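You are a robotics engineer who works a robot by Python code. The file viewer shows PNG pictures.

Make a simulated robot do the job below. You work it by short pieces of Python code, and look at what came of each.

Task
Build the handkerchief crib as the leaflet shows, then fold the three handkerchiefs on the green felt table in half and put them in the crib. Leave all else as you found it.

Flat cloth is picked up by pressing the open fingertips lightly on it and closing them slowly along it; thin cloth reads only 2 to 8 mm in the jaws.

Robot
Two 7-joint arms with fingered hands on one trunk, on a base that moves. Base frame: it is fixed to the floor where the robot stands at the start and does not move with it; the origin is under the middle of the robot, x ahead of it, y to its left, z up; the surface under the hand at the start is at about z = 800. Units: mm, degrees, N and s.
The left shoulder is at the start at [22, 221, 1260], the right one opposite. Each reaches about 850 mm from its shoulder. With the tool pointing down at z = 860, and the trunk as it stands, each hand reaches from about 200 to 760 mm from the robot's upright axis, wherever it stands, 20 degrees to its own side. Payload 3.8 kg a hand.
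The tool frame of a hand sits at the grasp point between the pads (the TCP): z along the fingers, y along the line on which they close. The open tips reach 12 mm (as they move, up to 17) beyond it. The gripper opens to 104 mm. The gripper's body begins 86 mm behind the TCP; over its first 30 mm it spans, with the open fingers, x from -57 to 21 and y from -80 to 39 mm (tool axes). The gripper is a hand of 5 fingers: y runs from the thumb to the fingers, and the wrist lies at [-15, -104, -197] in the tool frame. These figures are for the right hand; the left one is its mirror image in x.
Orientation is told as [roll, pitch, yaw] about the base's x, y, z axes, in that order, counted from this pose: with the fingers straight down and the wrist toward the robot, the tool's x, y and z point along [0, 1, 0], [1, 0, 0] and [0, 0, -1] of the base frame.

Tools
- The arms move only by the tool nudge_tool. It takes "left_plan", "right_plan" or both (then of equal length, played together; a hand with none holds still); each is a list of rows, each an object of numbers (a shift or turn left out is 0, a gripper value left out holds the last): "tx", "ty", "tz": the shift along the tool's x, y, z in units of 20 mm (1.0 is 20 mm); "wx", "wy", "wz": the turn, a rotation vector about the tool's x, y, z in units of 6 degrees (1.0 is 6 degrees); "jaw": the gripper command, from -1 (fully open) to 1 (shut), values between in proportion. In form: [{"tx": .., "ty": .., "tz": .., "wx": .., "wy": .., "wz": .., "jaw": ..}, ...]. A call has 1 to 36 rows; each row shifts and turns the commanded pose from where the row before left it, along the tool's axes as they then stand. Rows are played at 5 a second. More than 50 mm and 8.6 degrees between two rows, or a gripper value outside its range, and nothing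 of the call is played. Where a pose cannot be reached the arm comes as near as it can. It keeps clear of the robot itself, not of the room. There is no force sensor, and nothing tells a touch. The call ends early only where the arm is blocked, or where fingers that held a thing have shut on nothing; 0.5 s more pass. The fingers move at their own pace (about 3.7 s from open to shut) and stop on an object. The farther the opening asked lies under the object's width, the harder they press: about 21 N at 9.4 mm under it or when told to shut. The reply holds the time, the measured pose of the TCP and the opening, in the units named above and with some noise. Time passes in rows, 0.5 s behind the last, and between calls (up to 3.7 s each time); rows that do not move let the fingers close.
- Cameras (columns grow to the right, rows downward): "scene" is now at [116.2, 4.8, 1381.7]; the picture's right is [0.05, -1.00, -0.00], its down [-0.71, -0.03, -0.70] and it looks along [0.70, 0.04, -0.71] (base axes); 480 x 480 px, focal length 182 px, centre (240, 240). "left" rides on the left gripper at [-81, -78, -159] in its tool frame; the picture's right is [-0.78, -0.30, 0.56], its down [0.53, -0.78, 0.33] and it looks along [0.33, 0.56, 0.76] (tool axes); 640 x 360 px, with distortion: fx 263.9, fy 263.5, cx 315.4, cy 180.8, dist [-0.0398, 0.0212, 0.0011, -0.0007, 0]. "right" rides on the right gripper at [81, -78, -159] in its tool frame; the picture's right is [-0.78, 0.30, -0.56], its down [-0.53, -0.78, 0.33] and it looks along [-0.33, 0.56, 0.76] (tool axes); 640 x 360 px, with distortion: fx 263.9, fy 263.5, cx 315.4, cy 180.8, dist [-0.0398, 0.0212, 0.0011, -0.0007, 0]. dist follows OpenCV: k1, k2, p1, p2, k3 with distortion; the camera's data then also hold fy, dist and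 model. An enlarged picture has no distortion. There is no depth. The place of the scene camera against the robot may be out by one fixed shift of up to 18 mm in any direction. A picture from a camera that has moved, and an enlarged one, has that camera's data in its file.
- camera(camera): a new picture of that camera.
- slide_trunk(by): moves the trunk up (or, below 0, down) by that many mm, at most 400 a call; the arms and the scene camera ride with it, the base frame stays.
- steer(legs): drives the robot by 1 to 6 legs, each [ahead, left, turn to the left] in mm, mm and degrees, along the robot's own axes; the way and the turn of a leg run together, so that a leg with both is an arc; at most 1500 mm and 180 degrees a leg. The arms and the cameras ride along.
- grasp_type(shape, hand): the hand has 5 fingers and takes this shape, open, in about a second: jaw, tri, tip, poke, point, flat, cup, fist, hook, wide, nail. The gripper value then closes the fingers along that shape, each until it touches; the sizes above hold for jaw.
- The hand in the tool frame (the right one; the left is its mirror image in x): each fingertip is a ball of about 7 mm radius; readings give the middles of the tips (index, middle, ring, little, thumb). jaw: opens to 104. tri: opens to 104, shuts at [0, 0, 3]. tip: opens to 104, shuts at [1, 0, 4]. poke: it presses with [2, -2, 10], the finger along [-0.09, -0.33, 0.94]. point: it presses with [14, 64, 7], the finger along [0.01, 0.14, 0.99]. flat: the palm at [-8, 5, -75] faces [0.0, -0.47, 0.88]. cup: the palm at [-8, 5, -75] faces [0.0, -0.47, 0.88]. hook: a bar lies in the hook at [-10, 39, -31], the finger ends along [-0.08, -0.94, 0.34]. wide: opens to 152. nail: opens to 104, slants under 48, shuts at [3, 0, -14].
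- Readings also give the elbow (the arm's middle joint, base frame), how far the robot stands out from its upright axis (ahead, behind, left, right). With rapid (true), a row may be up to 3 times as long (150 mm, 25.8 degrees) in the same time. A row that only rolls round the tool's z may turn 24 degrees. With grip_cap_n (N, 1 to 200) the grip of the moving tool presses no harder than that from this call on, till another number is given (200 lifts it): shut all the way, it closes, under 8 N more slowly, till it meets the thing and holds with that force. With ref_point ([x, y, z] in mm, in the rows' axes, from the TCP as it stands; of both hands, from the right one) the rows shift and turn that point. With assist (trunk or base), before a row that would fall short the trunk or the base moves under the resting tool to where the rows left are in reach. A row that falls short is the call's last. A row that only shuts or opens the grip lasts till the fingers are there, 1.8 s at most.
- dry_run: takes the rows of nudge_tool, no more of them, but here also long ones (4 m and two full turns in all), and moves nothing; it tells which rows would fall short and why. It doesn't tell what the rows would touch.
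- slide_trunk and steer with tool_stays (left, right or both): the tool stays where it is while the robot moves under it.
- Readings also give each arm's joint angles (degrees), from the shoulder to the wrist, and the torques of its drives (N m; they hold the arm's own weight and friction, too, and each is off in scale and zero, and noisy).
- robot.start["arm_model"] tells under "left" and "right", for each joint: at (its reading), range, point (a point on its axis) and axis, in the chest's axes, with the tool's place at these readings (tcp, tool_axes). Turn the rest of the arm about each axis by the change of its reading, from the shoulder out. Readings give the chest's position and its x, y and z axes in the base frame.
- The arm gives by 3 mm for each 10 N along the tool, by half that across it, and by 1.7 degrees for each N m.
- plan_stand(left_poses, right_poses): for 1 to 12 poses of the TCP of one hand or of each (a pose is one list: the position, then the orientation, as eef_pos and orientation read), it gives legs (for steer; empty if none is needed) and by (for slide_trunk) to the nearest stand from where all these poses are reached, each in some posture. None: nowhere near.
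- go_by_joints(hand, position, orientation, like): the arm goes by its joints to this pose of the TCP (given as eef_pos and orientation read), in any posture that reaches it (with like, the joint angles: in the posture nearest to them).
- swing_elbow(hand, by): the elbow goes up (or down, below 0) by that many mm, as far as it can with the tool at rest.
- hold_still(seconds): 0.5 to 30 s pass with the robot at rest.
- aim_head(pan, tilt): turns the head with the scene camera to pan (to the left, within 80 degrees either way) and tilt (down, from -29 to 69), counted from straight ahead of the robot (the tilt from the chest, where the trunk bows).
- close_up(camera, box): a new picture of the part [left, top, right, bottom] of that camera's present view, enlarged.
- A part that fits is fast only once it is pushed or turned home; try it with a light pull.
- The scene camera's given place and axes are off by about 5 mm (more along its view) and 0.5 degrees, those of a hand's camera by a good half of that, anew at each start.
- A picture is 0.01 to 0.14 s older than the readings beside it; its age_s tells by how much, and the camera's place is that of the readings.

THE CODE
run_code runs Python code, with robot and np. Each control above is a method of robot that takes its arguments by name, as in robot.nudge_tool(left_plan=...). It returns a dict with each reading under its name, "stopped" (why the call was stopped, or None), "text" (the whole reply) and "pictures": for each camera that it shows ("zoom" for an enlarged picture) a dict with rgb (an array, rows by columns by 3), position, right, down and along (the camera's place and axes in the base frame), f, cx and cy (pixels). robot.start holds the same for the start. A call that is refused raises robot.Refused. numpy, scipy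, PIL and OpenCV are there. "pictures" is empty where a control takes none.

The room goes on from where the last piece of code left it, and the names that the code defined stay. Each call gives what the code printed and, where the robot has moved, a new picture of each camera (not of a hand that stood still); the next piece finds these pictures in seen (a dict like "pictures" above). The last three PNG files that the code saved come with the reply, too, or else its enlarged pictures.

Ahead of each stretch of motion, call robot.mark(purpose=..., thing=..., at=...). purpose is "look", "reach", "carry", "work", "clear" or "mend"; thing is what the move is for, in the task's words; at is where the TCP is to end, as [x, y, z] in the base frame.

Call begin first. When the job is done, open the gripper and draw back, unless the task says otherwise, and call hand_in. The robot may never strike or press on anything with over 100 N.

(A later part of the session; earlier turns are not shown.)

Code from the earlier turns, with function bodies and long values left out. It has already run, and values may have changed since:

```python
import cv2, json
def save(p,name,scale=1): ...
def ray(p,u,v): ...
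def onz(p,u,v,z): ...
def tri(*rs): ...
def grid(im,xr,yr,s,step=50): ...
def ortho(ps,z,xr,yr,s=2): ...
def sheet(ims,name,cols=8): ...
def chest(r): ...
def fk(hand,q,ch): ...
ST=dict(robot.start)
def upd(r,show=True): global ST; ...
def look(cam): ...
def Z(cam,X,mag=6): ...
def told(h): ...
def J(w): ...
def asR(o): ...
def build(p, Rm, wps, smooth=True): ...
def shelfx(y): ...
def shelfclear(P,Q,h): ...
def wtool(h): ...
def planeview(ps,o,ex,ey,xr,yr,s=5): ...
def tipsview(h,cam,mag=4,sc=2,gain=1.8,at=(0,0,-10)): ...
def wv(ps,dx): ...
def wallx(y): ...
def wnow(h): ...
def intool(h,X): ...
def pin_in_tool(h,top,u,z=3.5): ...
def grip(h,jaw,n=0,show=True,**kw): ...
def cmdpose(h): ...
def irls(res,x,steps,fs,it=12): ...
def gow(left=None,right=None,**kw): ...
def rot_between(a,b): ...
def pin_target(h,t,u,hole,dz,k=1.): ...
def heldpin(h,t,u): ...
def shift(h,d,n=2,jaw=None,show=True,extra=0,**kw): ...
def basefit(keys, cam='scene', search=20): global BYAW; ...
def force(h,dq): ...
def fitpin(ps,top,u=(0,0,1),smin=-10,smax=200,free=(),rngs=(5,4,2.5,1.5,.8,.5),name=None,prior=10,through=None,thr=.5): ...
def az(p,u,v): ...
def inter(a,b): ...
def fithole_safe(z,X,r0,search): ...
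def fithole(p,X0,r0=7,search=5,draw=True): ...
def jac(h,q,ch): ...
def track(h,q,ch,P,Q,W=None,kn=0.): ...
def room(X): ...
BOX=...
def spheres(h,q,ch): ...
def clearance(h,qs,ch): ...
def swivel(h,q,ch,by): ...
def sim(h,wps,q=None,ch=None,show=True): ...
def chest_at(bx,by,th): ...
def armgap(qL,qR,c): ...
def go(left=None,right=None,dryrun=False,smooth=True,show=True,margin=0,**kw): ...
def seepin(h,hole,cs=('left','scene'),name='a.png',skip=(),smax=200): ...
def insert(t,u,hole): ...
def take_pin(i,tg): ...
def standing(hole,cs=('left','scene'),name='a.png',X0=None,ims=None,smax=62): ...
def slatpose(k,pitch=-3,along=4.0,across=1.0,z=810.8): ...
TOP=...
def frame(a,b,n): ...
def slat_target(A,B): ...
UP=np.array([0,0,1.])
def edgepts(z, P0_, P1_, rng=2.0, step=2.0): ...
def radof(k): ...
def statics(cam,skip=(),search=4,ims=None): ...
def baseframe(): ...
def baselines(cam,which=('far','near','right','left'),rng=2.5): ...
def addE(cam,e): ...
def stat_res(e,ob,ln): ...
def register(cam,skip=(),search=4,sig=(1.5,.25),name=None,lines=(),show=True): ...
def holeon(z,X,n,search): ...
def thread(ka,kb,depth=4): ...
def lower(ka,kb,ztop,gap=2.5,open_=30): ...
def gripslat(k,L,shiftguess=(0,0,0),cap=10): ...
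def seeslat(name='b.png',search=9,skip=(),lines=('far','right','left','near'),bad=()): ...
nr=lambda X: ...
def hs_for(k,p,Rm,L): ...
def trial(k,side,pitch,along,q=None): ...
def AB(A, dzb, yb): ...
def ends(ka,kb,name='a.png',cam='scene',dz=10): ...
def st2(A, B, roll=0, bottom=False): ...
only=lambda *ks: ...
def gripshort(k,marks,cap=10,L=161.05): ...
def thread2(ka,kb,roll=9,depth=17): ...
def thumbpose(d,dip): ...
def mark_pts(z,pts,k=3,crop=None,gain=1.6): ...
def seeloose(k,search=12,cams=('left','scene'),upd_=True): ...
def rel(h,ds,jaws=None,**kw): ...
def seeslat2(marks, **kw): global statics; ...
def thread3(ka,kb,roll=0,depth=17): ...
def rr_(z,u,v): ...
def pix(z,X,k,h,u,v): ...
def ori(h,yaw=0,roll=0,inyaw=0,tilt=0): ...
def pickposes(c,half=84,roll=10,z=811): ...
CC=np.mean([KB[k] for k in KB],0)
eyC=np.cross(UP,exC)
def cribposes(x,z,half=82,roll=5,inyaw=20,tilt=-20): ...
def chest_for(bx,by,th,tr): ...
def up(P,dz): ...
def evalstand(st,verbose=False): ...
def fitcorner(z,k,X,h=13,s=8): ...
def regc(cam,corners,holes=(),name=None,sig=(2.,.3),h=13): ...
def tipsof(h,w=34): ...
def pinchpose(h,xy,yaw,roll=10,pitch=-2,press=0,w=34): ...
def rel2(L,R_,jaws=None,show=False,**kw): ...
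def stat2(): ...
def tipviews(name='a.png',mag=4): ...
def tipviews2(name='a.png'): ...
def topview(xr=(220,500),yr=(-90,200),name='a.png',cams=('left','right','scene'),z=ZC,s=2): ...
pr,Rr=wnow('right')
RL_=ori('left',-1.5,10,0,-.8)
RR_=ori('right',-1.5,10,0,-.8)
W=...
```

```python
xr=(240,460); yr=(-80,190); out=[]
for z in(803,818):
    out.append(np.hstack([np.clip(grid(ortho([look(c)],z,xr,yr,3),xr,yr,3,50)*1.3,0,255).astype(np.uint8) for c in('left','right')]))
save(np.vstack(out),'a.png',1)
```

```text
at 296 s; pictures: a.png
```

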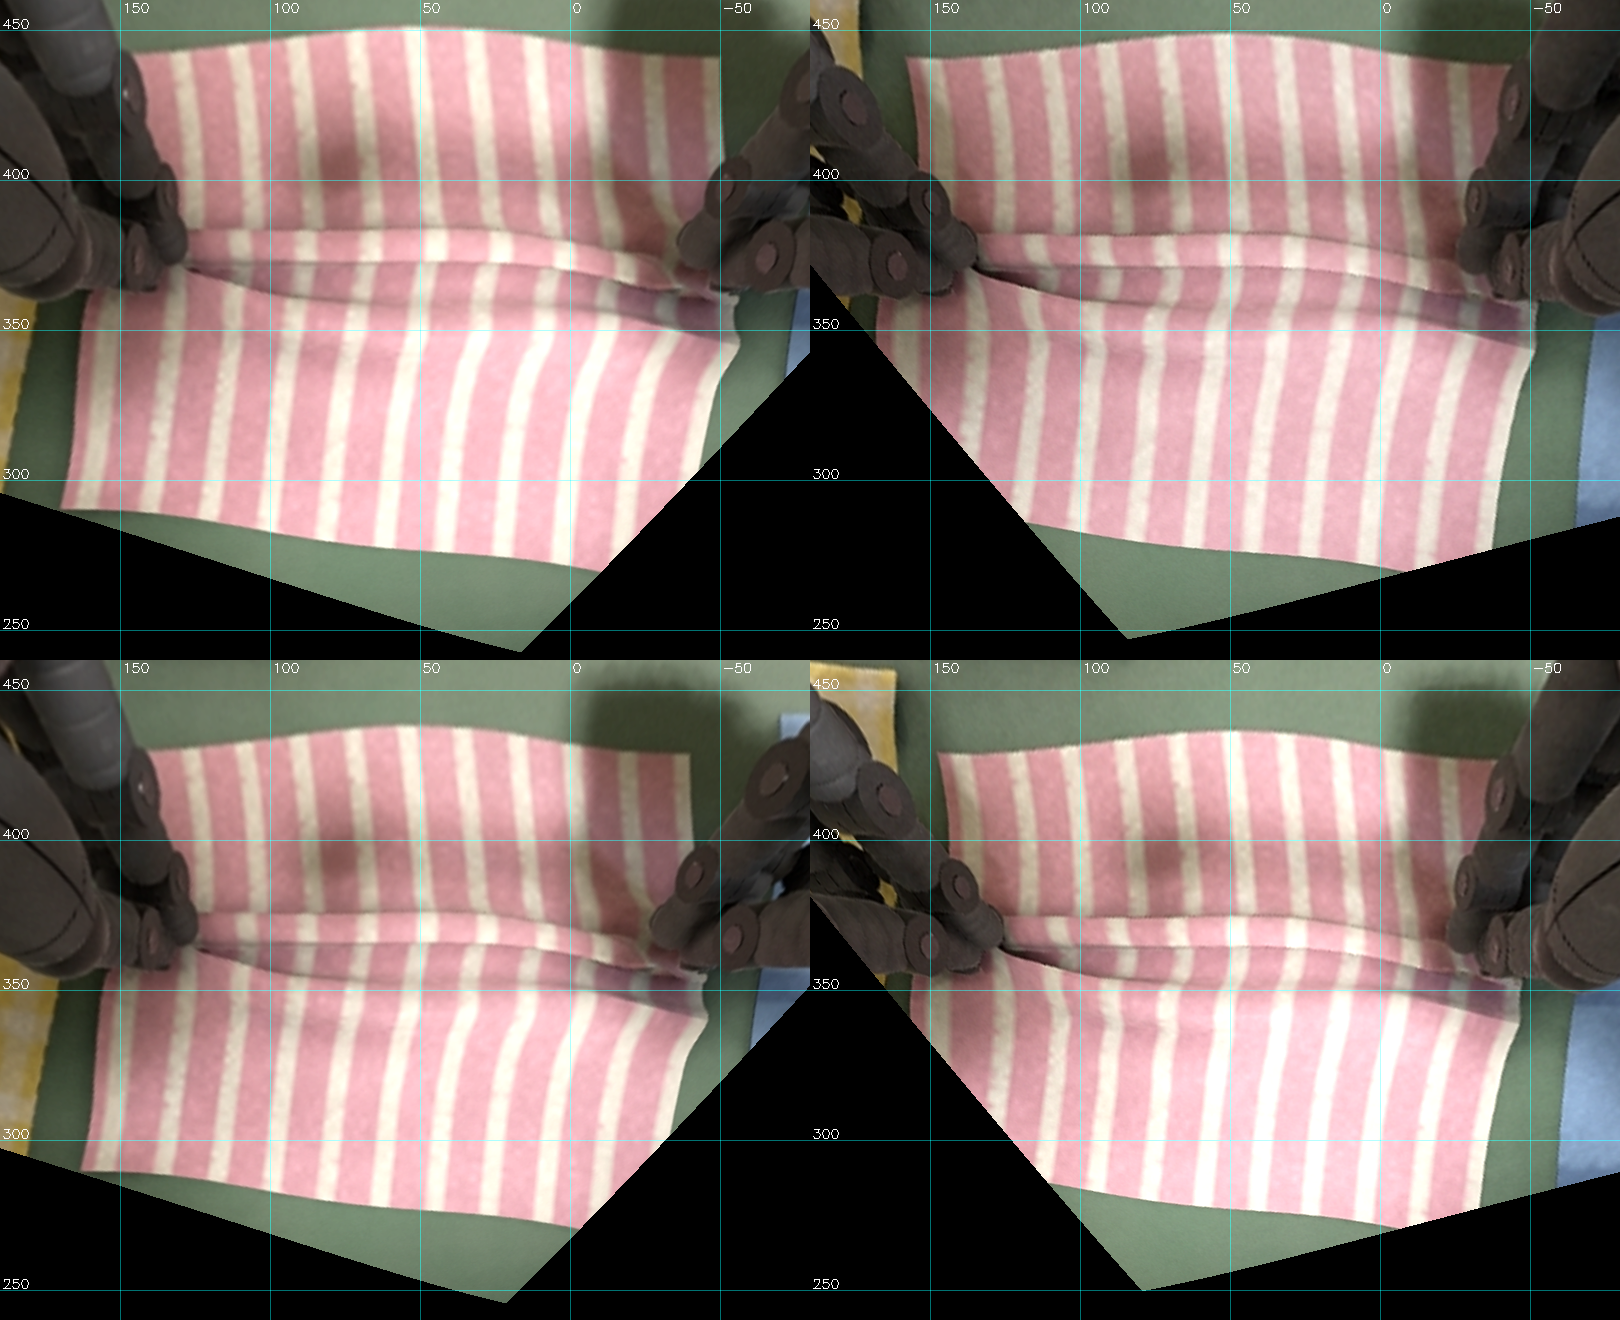

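```python
r=rel2([(0,0,10)]*3,[(0,0,10)]*3)
stat2(); tipviews()
```

```text
left [363.4 132.  858.7] [-10.1  -0.8  -1.4] yield [ 0.1  0.3 -0.6] w 0.0 [[-6.3, 1.1, 4.4], [12.7, 5.1, 4.8], [26.7, -1.4, 0.4], [43.5, 2.1, -12.2], [2.7, -5.1, 2.9]]
right [359.6 -35.6 861.6] [10.3 -0.5 -1.7] yield [ 0.2 -0.7 -0.4] w 0.0 [[6.7, 2.9, 3.8], [-11.7, 6.0, 4.3], [-27.3, 3.5, 1.8], [-42.8, 6.5, -12.5], [-2.7, -3.6, 2.5]]
at 297 s; pictures: scene, right, left, a.png
```

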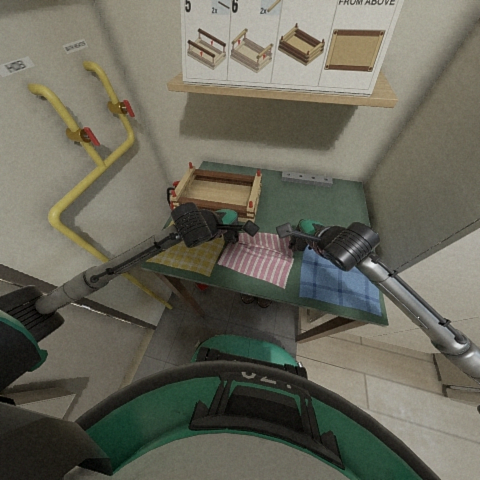

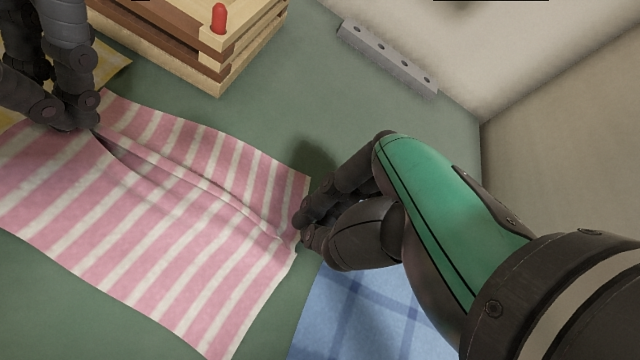

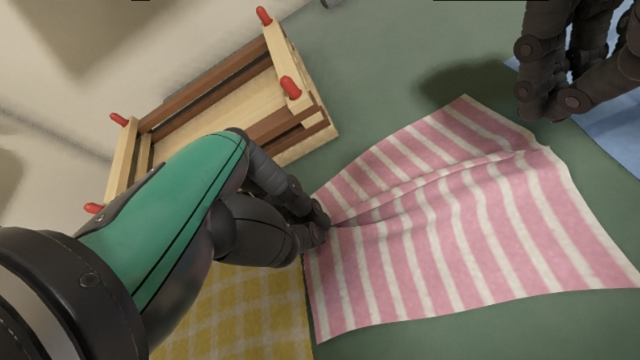

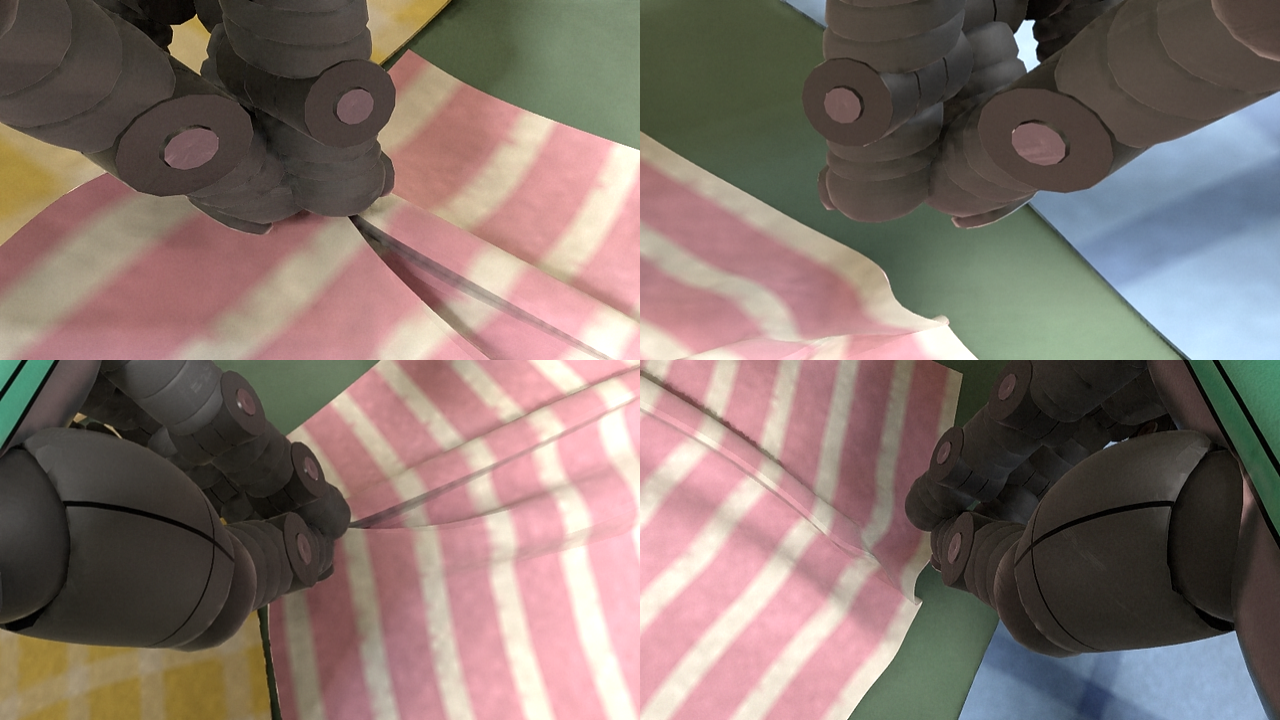

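```python
topview(name='b.png',xr=(230,470),yr=(-90,180),s=2)
ims=[]
for c in('left','right'):
    z=Z(c,[360,-25,808],3); ims.append(cv2.resize(np.clip(z['rgb']*1.4,0,255).astype(np.uint8),(960,540)))
save(np.vstack(ims),'a.png',1)
```

```text
at 297 s; pictures: b.png, a.png
```

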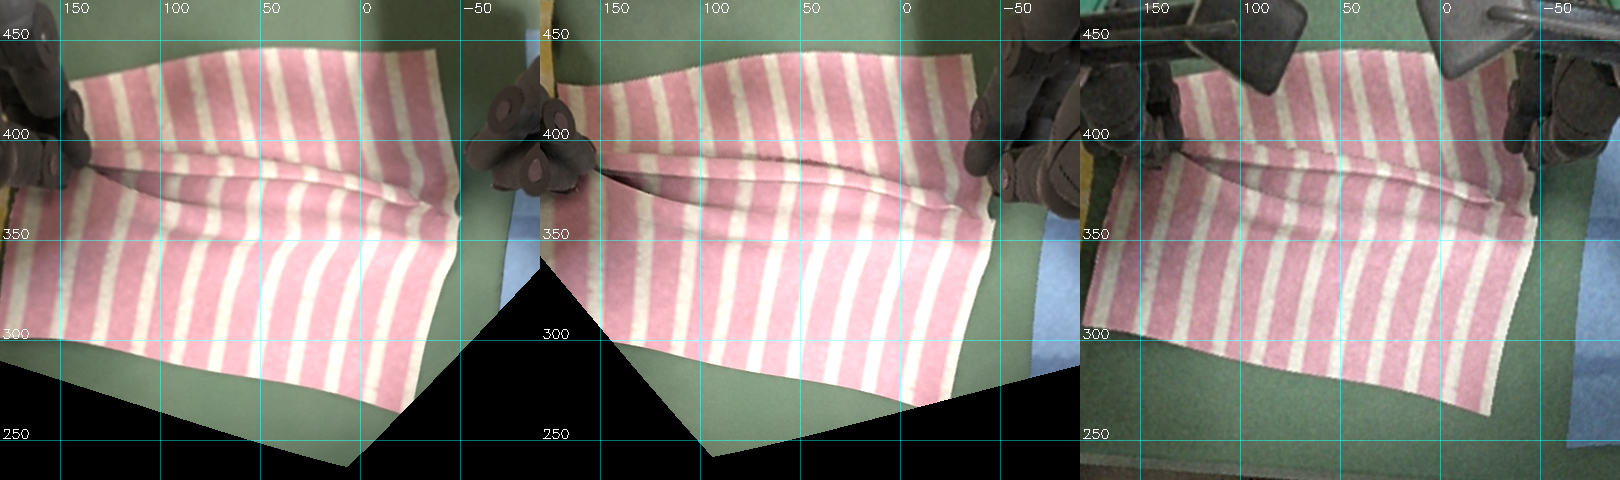

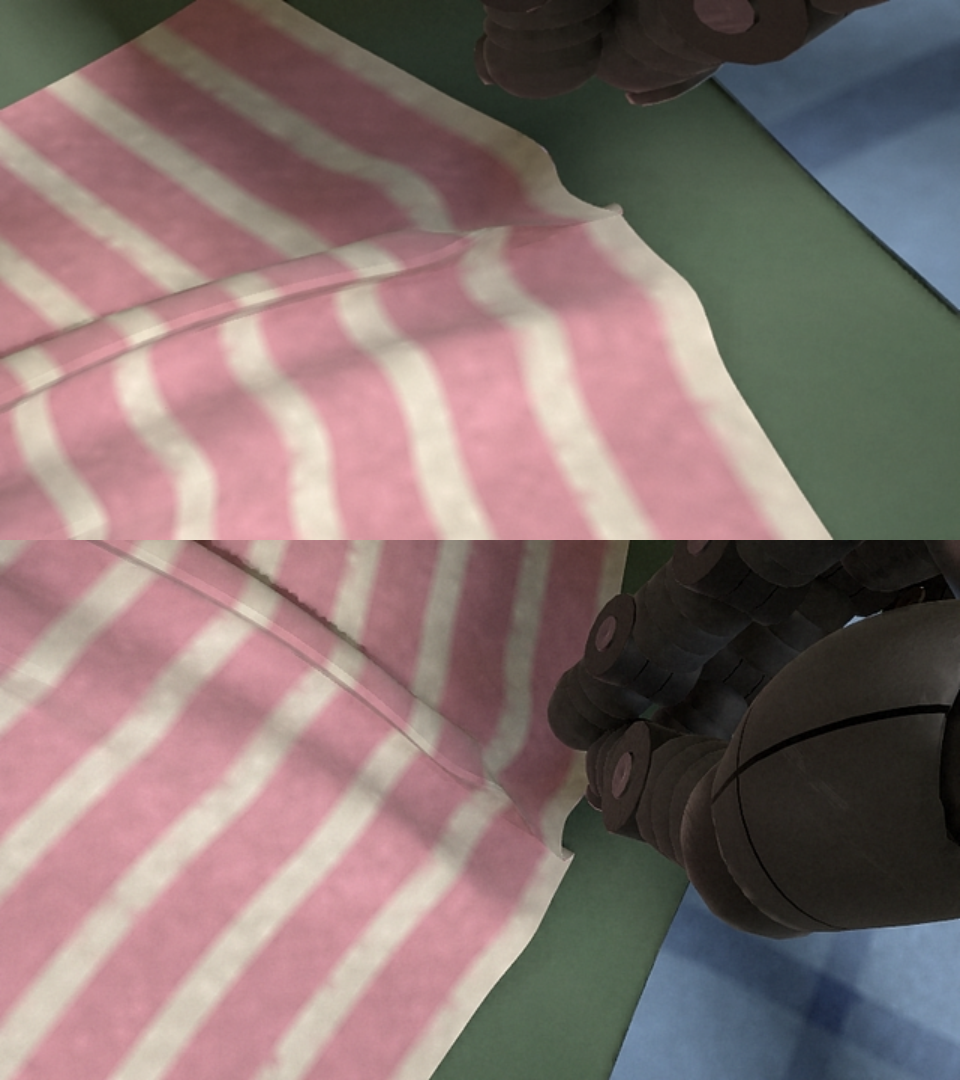

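```python
pl_,Rl=wnow('left'); pr,Rr=wnow('right')
RR_=ori('right',1,10,0,-2.3)
robot.mark(purpose='mend',thing='pink handkerchief',at=[355,-24,814])
W=dict(left=[(pl_+[0,-2,-8],ori('left',-1.5,14,0,-1),7)],
       right=[(np.array([355,-24,832.]),RR_,6,J(40)),(np.array([355,-24,813.3]),RR_,3)])
r=gow(**W,smooth=False)
stat2(); tipviews()
```

```text
left rows 7 {}
right rows 9 {'table': (38, 'hand', 8)}
arm gap (15, 'cam', 'cam')
t 299.2 stopped None
left [360.9, 127.1, 851.5] [-14.1, -1.2, -1.9] w 0.0 q [16.7, 41.9, -40.3, 127.8, 17.1, -70.4, 58.6] elb [52.1, 446.0, 981.9]
right [356.6, -24.2, 814.9] [9.4, -2.1, 1.4] w 40.6 q [16.0, 36.2, -45.8, 123.1, 6.5, -71.3, 58.5] elb [45.9, -332.1, 963.0]
left [363.8 129.6 851.1] [-13.9  -1.1  -1.7] yield [ 0.4 -0.4  0. ] w 0.0 [[-6.3, 1.1, 4.4], [12.7, 5.1, 4.8], [26.7, -1.4, 0.4], [43.5, 2.1, -12.2], [2.7, -5.1, 2.9]]
right [355.2 -23.9 815.1] [ 9.7 -2.4  1.3] yield [ 0.6 -0.3  1.7] w 40.6 [[6.2, 27.7, 4.4], [-11.1, 26.7, 3.9], [-28.0, 27.4, -0.2], [-43.1, 29.1, -11.6], [0.1, -28.4, 3.0]]
at 299 s; pictures: scene, right, left, a.png
```

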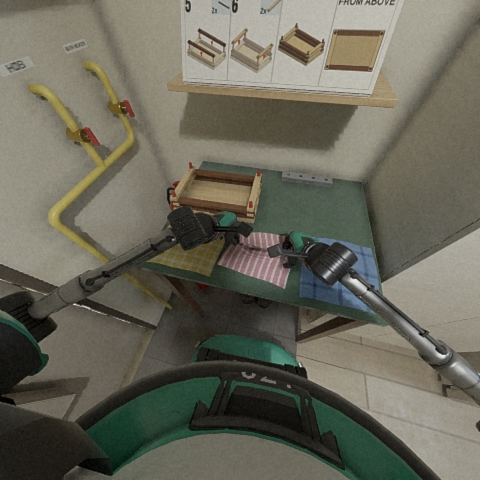

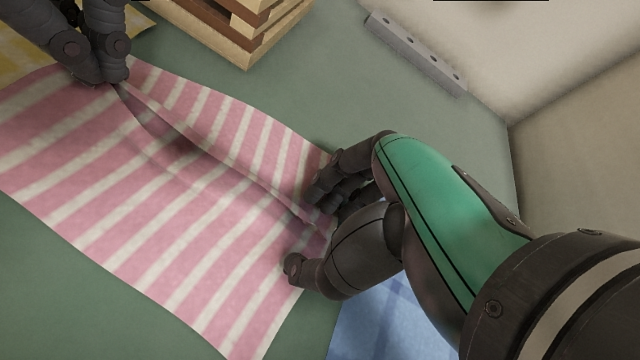

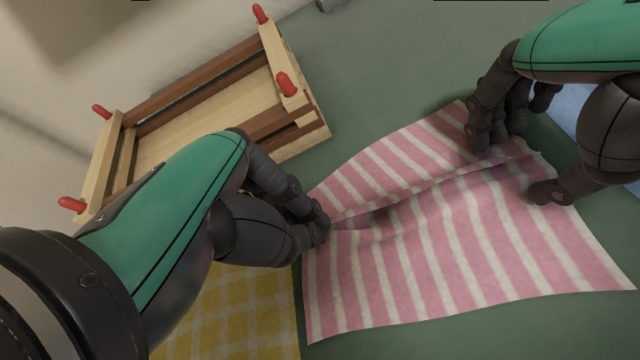

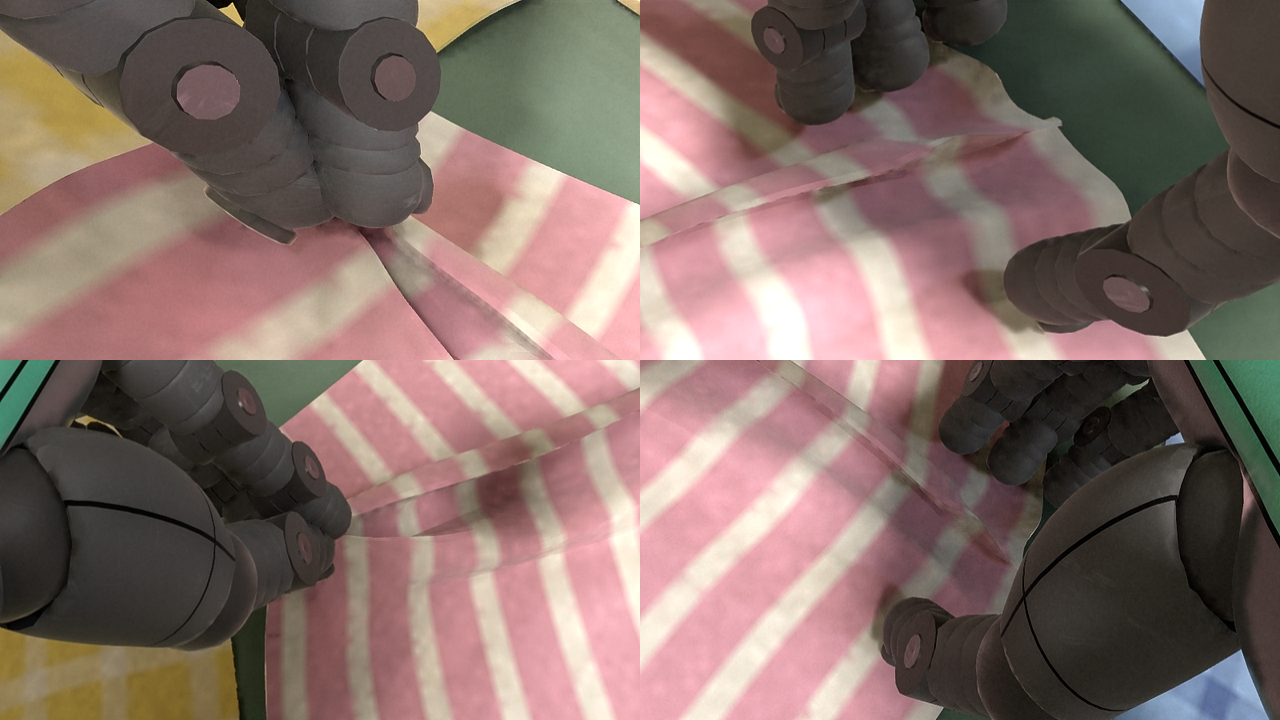

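```python
robot.mark(purpose='work',thing='pink handkerchief, pinched on its middle line',at=[355,-24,814])
r=upd(robot.nudge_tool(right_plan=[{'jaw':1.}],grip_cap_n=10),False)
print(ST['time']); stat2(); tipviews()
```

```text
301.8
left [363.3 129.9 850.6] [-13.9  -1.1  -1.7] yield [-0.1 -0.1 -0.4] w 0.0 [[-6.3, 1.1, 4.4], [12.7, 5.1, 4.8], [26.7, -1.4, 0.4], [43.5, 2.1, -12.2], [2.7, -5.1, 2.9]]
right [355.  -23.8 815.6] [ 9.7 -2.5  1.3] yield [ 0.4 -0.4  2.3] w 0.0 [[6.4, 2.1, 3.8], [-11.0, 4.4, 2.7], [-28.9, 0.1, -0.4], [-43.1, 2.1, -11.5], [-1.6, -10.2, 3.9]]
at 302 s; pictures: scene, right, a.png
```

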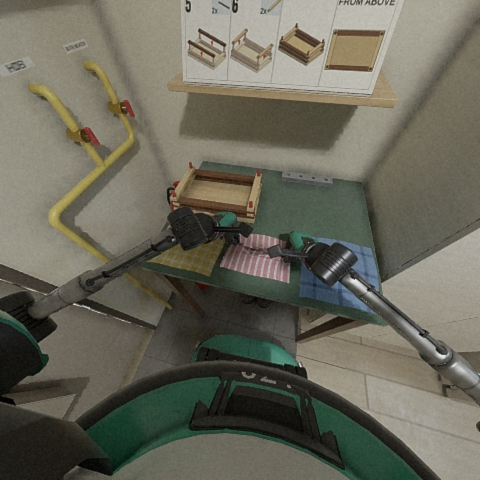

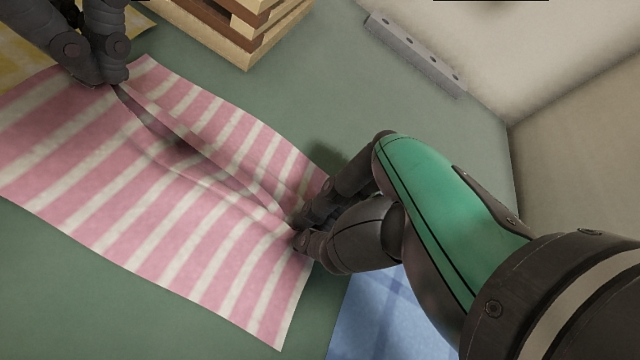

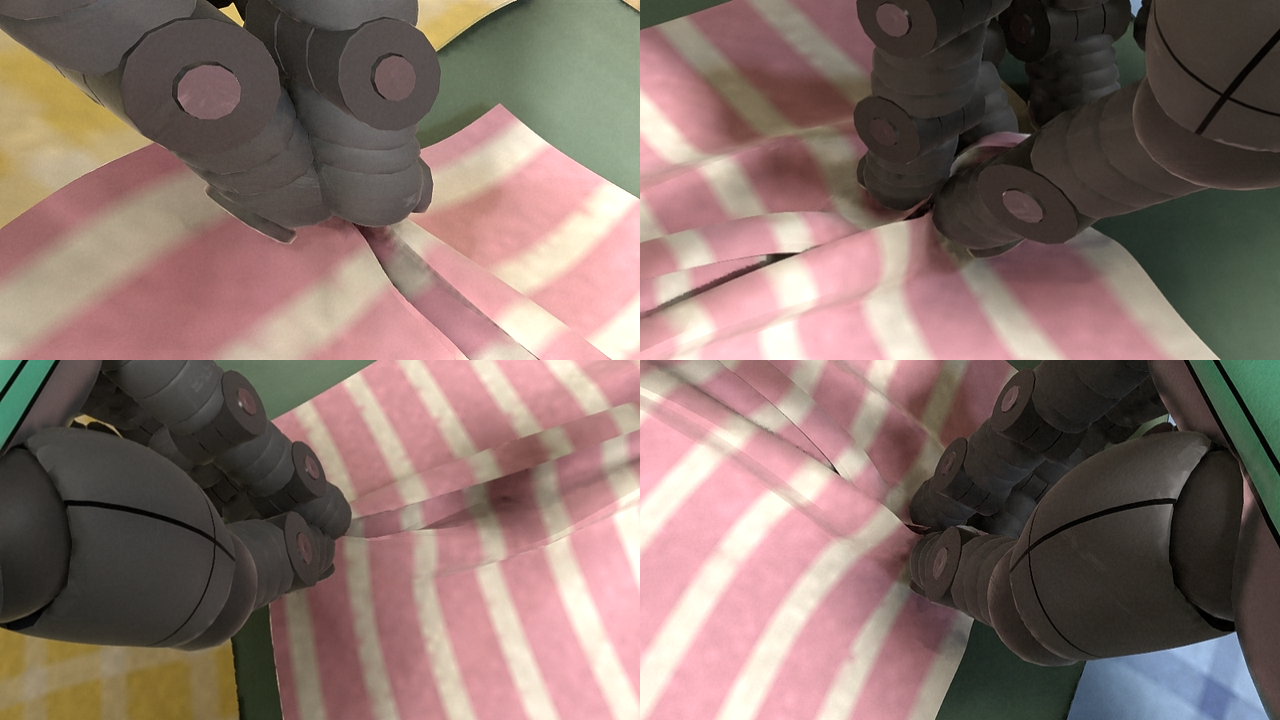

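```python
robot.mark(purpose='work',thing='pink handkerchief, lifted to fold',at=[365,131,930])
pl_,Rl=wnow('left'); pr,Rr=wnow('right')
W=dict(left=[(pl_+UP*3,None,3),(np.array([364,131,925.]),ori('left',-2,13,0,-3),6)],
       right=[(pr+UP*36+[2,0,0],ori('right',0,12,0,-2),3),(np.array([358,-25,927.+2.3]),ori('right',-2,13,0,-3),6)])
r=gow(**W)
stat2(); tipviews()
save(np.clip(Z('scene',[360,55,870],4)['rgb']*1.3,0,255).astype(np.uint8),'b.png',2)
```

```text
left rows 10 {}
right rows 10 {'table': (45, 'hand', 0)}
arm gap (21, 'cam', 'cam')
t 304.3 stopped None
left [361.3, 128.7, 925.6] [-13.4, -3.0, -2.1] w 0.0 q [22.5, 41.6, -36.3, 135.1, 22.6, -81.4, 57.8] elb [74.9, 446.2, 991.1]
right [359.2, -25.4, 927.2] [12.7, -2.3, -2.0] w 0.0 q [23.7, 34.8, -38.7, 134.1, 16.5, -88.2, 59.4] elb [80.0, -328.2, 973.0]
left [364.3 131.3 925.1] [-13.3  -2.9  -1.9] yield [-0.2  0.3 -0.1] w 0.0 [[-6.3, 1.1, 4.4], [12.7, 5.1, 4.8], [26.7, -1.4, 0.4], [43.5, 2.1, -12.2], [2.7, -5.1, 2.9]]
right [358.1 -25.1 927.1] [13.  -2.5 -2.1] yield [-0.1 -0.3 -0.5] w 0.0 [[5.5, 2.4, 4.6], [-10.8, 4.1, 4.4], [-28.9, 0.1, -0.4], [-43.1, 2.1, -11.5], [-1.6, -10.2, 3.9]]
at 305 s; pictures: scene, right, left, a.png, b.png
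```

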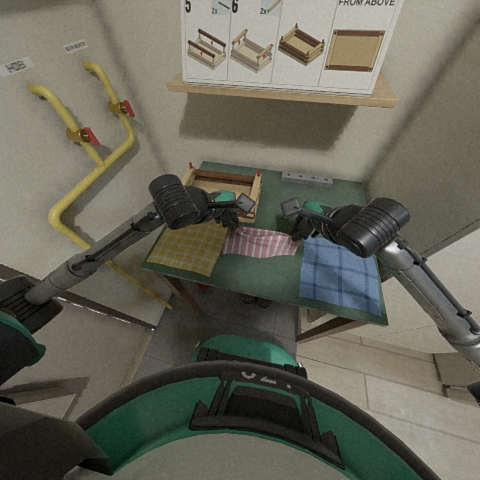

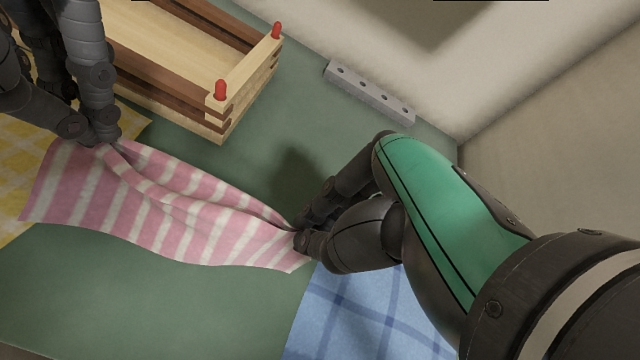

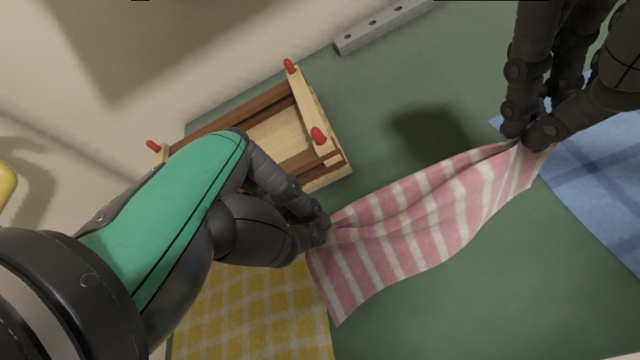

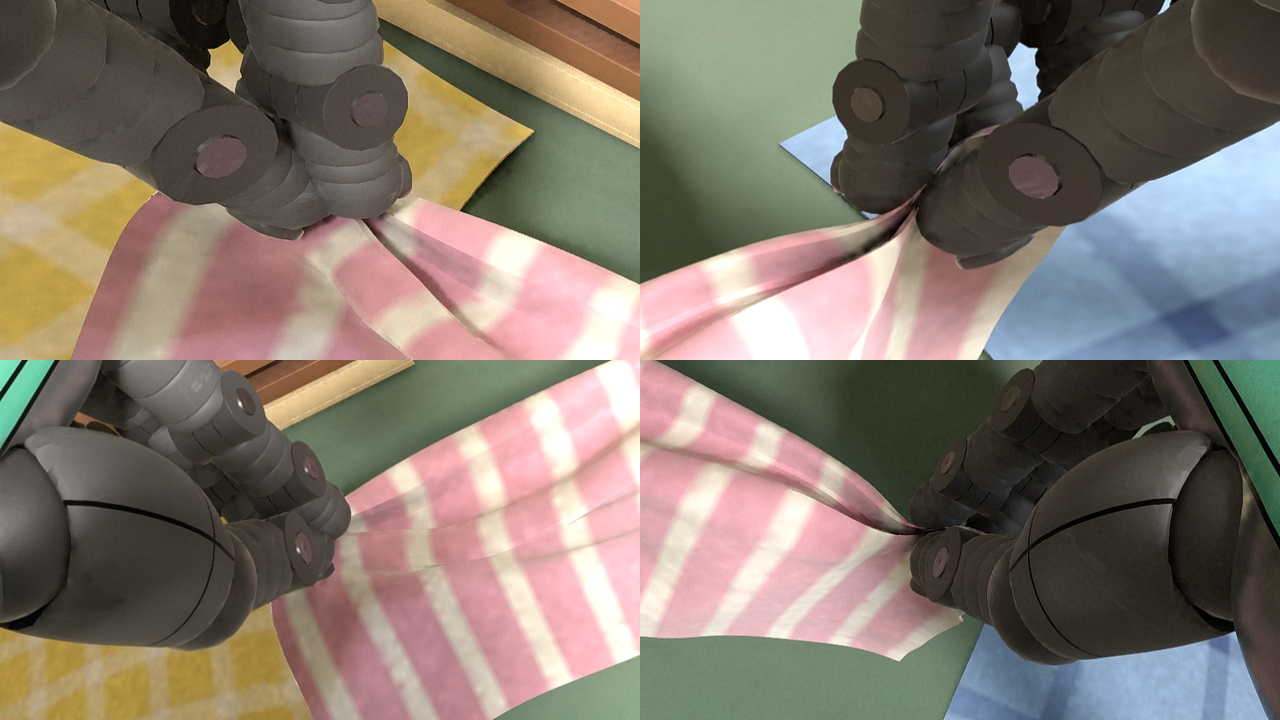

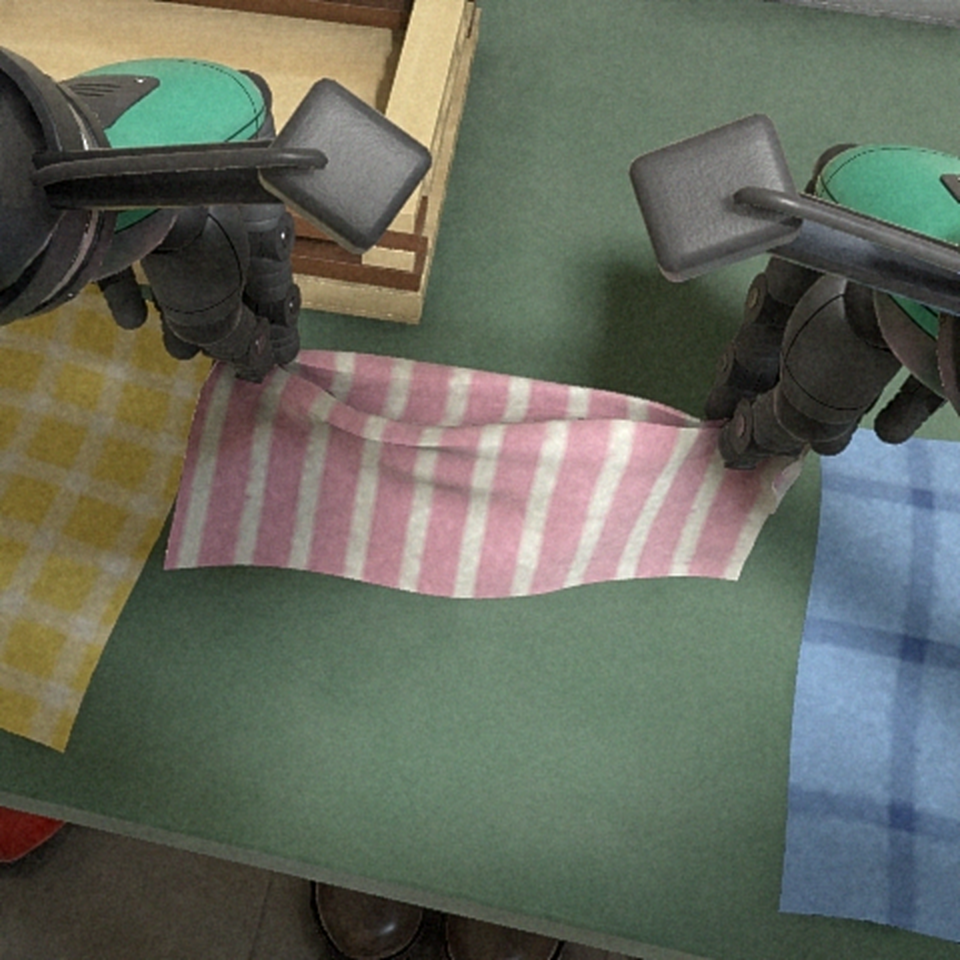

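```python
Lc,Rc_=look('left'),look('right'); zs=Z('scene',[360,55,870],4)
for nm,a_,b_,c_ in(('NL',(337,326),(19,220),(165/2,569/2)),('NR',(529,190),(288,274),(738/2,579/2))):
    print(nm,tri(ray(Lc,*a_),ray(Rc_,*b_),ray(zs,*c_)))
print(wtool('left')[0],wtool('right')[0])
```

```text
NL (array([309.61, 157.84, 867.51]), array([0.8 , 0.67, 0.32]))
NR (array([348.87, -38.49, 842.63]), array([1.  , 1.2 , 2.05]))
[364.19 131.27 925.03] [358.14 -25.13 927.07]
at 305 s; pictures: 3558_zoom.png
```

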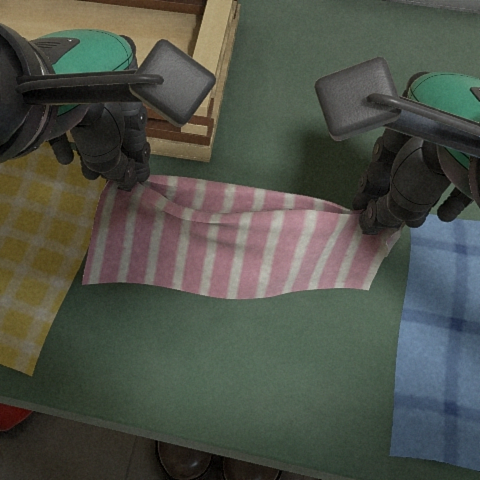

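```python
def cp(x,z,half=76,roll=0,inyaw=28,tilt=-10,dy=0):
    P=cribposes(x-CC[0],z,half,roll,inyaw,tilt); return {h:(P[h][0]+eyC*dy+UP*(1.5 if h=='right' else 0),P[h][1]) for h in P}
def seq2(items):
    return {h:[(P[h][0],P[h][1],n)+tuple(j) for P,n,*j in items] for h in('left','right')}
W=seq2([(cp(385,925,78,9,10,-5,-70),5),(cp(430,908,77,2,25,-8,0),4),(cp(520,890,76,0,28,-10),6)])
robot.mark(purpose='carry',thing='pink handkerchief',at=list(cp(604,838)['left'][0]))
r=gow(**W,margin=8)
stat2(); tipviews()
save(np.clip(Z('scene',[520,235,860],3.5)['rgb']*1.3,0,255).astype(np.uint8),'b.png',2)
```

```text
left rows 16 {'leftwall': (-3, 'elbow', 8)}
Traceback (most recent call last):
  File "code179", line 7, in <module>
    r=gow(**W,margin=8)
  File "code23", line 9, in gow
    return go(**W,**kw)
  File "code52", line 9, in go
    if min(v[0] for v in c.values())<margin and not dryrun: raise Exception(('clearance',c))
                                                            ^^^^^^^^^^^^^^^^^^^^^^^^^^^^^^^^
Exception: ('clearance', {'cupboard': (393, 'cam', 0), 'table': (130, 'hand', 15), 'shelf': (136, 'hand', 15), 'leftwall': (-3, 'elbow', 8), 'valve1': (139, 'wrist', 15), 'valve2': (219, 'hand', 15)})
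at 305 s; pictures: none, as the robot has not moved
```

```python
s=look('scene')
def onwall(p,u,v,yr):
    o,d=ray(p,u,v); a=room(np.array([o,o+d])); t=(yr-a[0,1])/(a[1,1]-a[0,1]); return o+d*t
for nm,uv in(('bend',(55,218)),('valve1',(75,135)),('valve2',(115,108)),('pipe low',(100,260)),('frame',(20,280)),('left edge',(2,240))):
    print(nm,[onwall(s,*uv,yr).round() for yr in(620,650,680)])
print('wall foot',onz(s,155,328,0),onz(s,130,372,0),onz(s,170,305,0), room(np.array([onz(s,155,328,0),onz(s,130,372,0)])))
p,Rm=told('left'); rows,P_,Q_=build(p,Rm,W['left']); qs=track('left',ST['left_joint angles'],chest(ST),P_,Q_)
for q in qs[::2]: print(q.round(),fk('left',q,chest(ST))[2][3].round())
save(np.clip(s['rgb']*1.2,0,255).astype(np.uint8),'a.png',2)
```

```text
bend [array([307., 598., 944.]), array([319., 628., 925.]), array([332., 657., 905.])]
valve1 [array([ 502.,  584., 1059.]), array([ 525.,  612., 1046.]), array([ 548.,  640., 1033.])]
valve2 [array([ 677.,  570., 1057.]), array([ 709.,  598., 1044.]), array([ 742.,  626., 1030.])]
pipe low [array([286., 600., 744.]), array([297., 629., 714.]), array([308., 658., 684.])]
frame [array([150., 610., 899.]), array([154., 640., 877.]), array([158., 670., 855.])]
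left edge [array([208., 606., 986.]), array([215., 636., 969.]), array([222., 665., 951.])]
wall foot [160.06 662.44   0.  ] [-84.37 709.8    0.  ] [314.9  619.46   0.  ] [[ 109.36  672.68    0.  ]
 [-137.96  701.36    0.  ]]
[ 22.  42. -36. 135.  23. -81.  58.] [ 75. 446. 991.]
[ 20.  49. -31. 135.  29. -75.  53.] [  60.  475. 1012.]
[ 16.  58. -24. 133.  39. -66.  46.] [  41.  507. 1047.]
[ 13.  66. -19. 129.  48. -57.  36.] [  27.  529. 1081.]
[ 14.  69. -20. 122.  55. -50.  20.] [  29.  534. 1094.]
[ 18.  68. -23. 115.  61. -48.   6.] [  37.  531. 1091.]
[ 24.  61. -26. 108.  60. -50.   0.] [  59.  515. 1068.]
[ 30.  56. -29. 101.  59. -51.  -5.] [  81.  498. 1054.]
[ 34.  52. -31.  96.  59. -51.  -8.] [  98.  485. 1047.]
at 305 s; pictures: a.png
```

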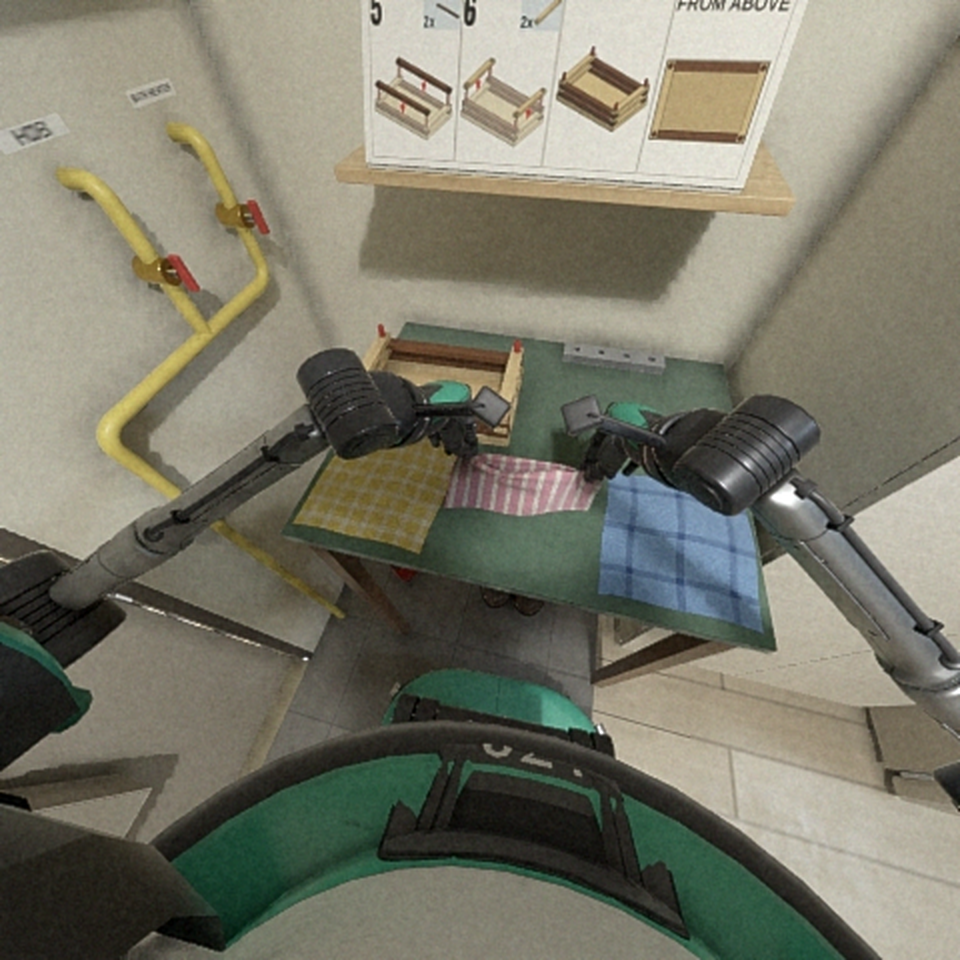

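```python
BOX['leftwall']=([-500,635,0],[2000,2000,2000]); BOX['pipes']=([270,595,0],[2000,2000,1250])
r=gow(**W,margin=8)
stat2(); tipviews()
save(np.clip(Z('scene',[520,235,860],3.5)['rgb']*1.3,0,255).astype(np.uint8),'b.png',2)
```

```text
left rows 16 {'leftwall': (36, 'elbow', 8)}
right rows 16 {}
arm gap (22, 'cam', 'cam')
t 308.8 stopped None
left [520.4, 306.8, 890.3] [4.6, -9.1, -30.7] w 0.0 q [33.2, 52.3, -30.8, 96.8, 59.0, -50.3, -7.9] elb [96.0, 487.1, 1046.9]
right [519.5, 156.1, 892.2] [-4.9, -8.8, 26.2] w 0.0 q [53.5, 2.5, -58.8, 78.2, 14.1, -66.0, 33.3] elb [209.0, -164.9, 1021.0]
left [523.5 309.3 889.6] [  4.7  -9.  -30.5] yield [ 0.2 -0.1 -0.4] w 0.0 [[-5.3, -0.8, 2.3], [11.4, 6.8, 4.9], [26.7, -1.4, 0.4], [43.5, 2.1, -12.2], [3.0, -1.2, 1.9]]
right [517.9 155.8 892.6] [-4.7 -9.1 26. ] yield [ 0.6 -1.5 -1. ] w 0.0 [[5.5, 2.4, 4.6], [-10.8, 4.1, 4.4], [-28.9, 0.1, -0.4], [-43.1, 2.1, -11.5], [-1.6, -10.2, 3.9]]
at 309 s; pictures: scene, right, left, a.png, b.png
```

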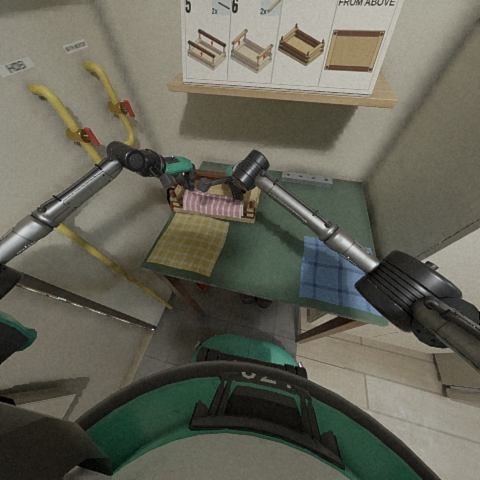

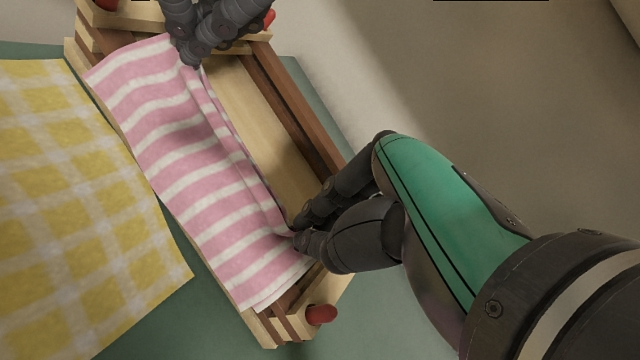

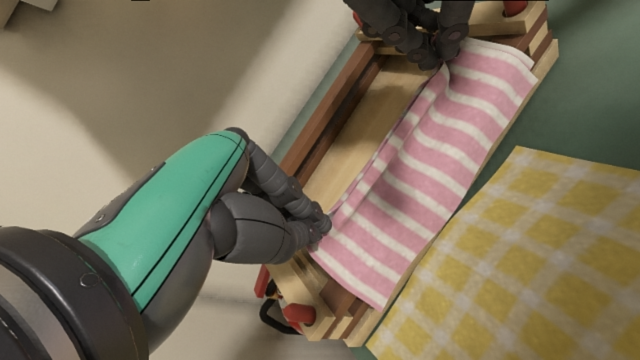

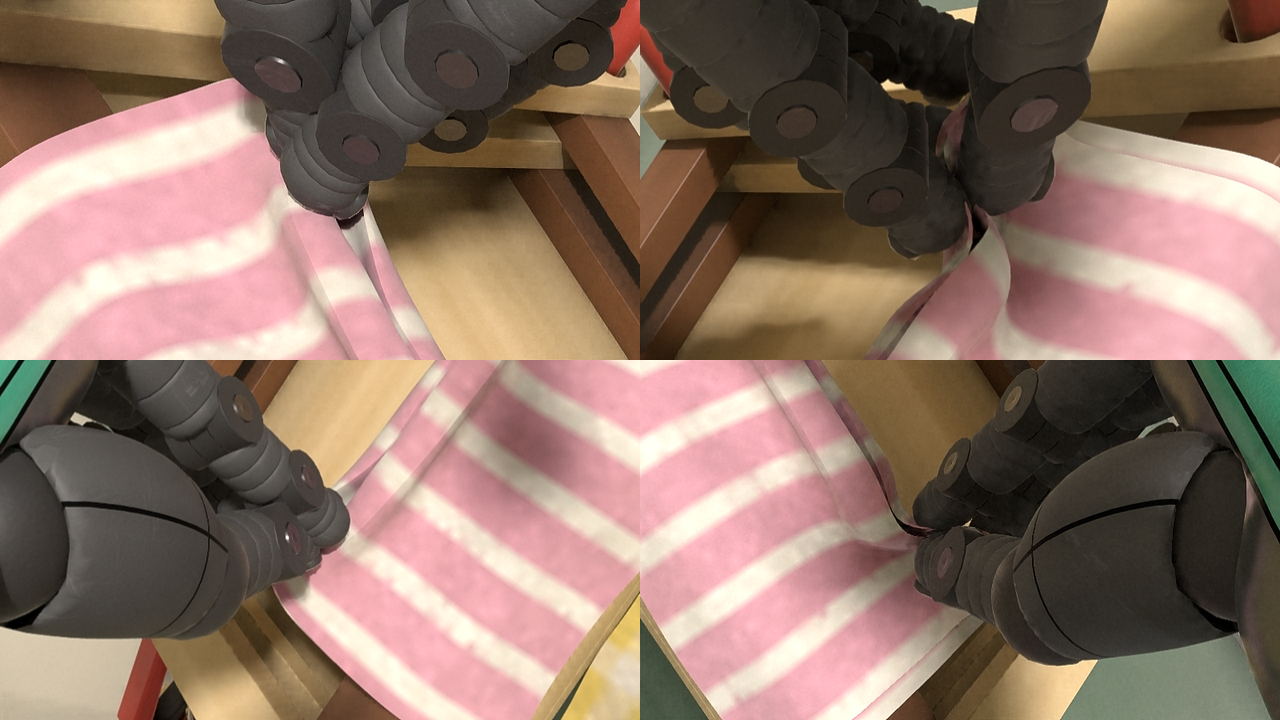

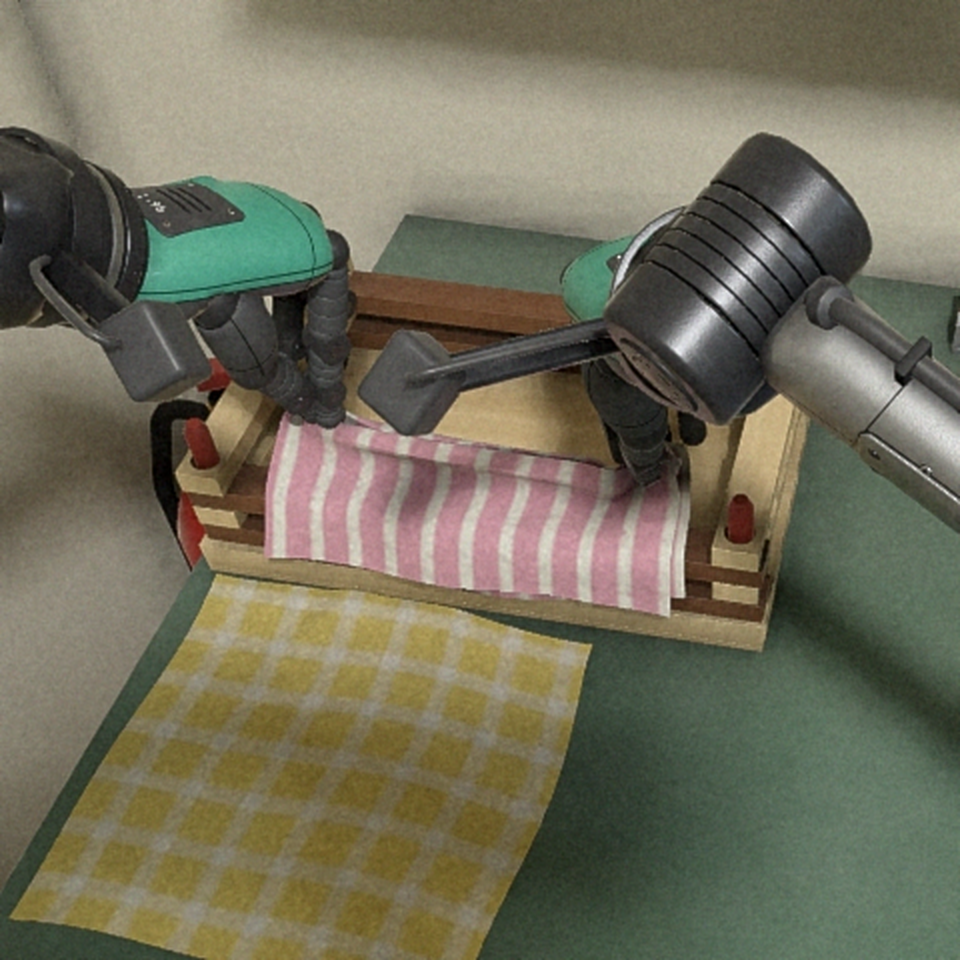

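```python
def fittop(z,X,h=14,s=8):
    xr=(X[0]-h,X[0]+h); yr=(X[1]-h,X[1]+h); im=ortho([z],892.2,xr,yr,s).copy()
    cv2.circle(im,(h*s,h*s),int(3.3*s),(0,255,255),1); return np.clip(im*1.5,0,255).astype(np.uint8)
def pincheck(name='a.png',items=(('left','Bnl'),('left','Bfl'),('left','Bnr'),('right','Bnr'),('right','Bfl'),('right','Bnl'),('scene','Bnl'),('scene','Bnr'))):
    ims=[]
    for c in set(i[0] for i in items): look(c)
    for c,k in items:
        z=Z(c,TOP[k],5)
        if z is None: continue
        im=fittop(z,TOP[k]); cv2.putText(im,c+' '+k,(2,14),0,.5,(255,255,255),1); ims.append(im)
    sheet(ims,name)
pincheck()
```

```text
at 309 s; pictures: a.png
```

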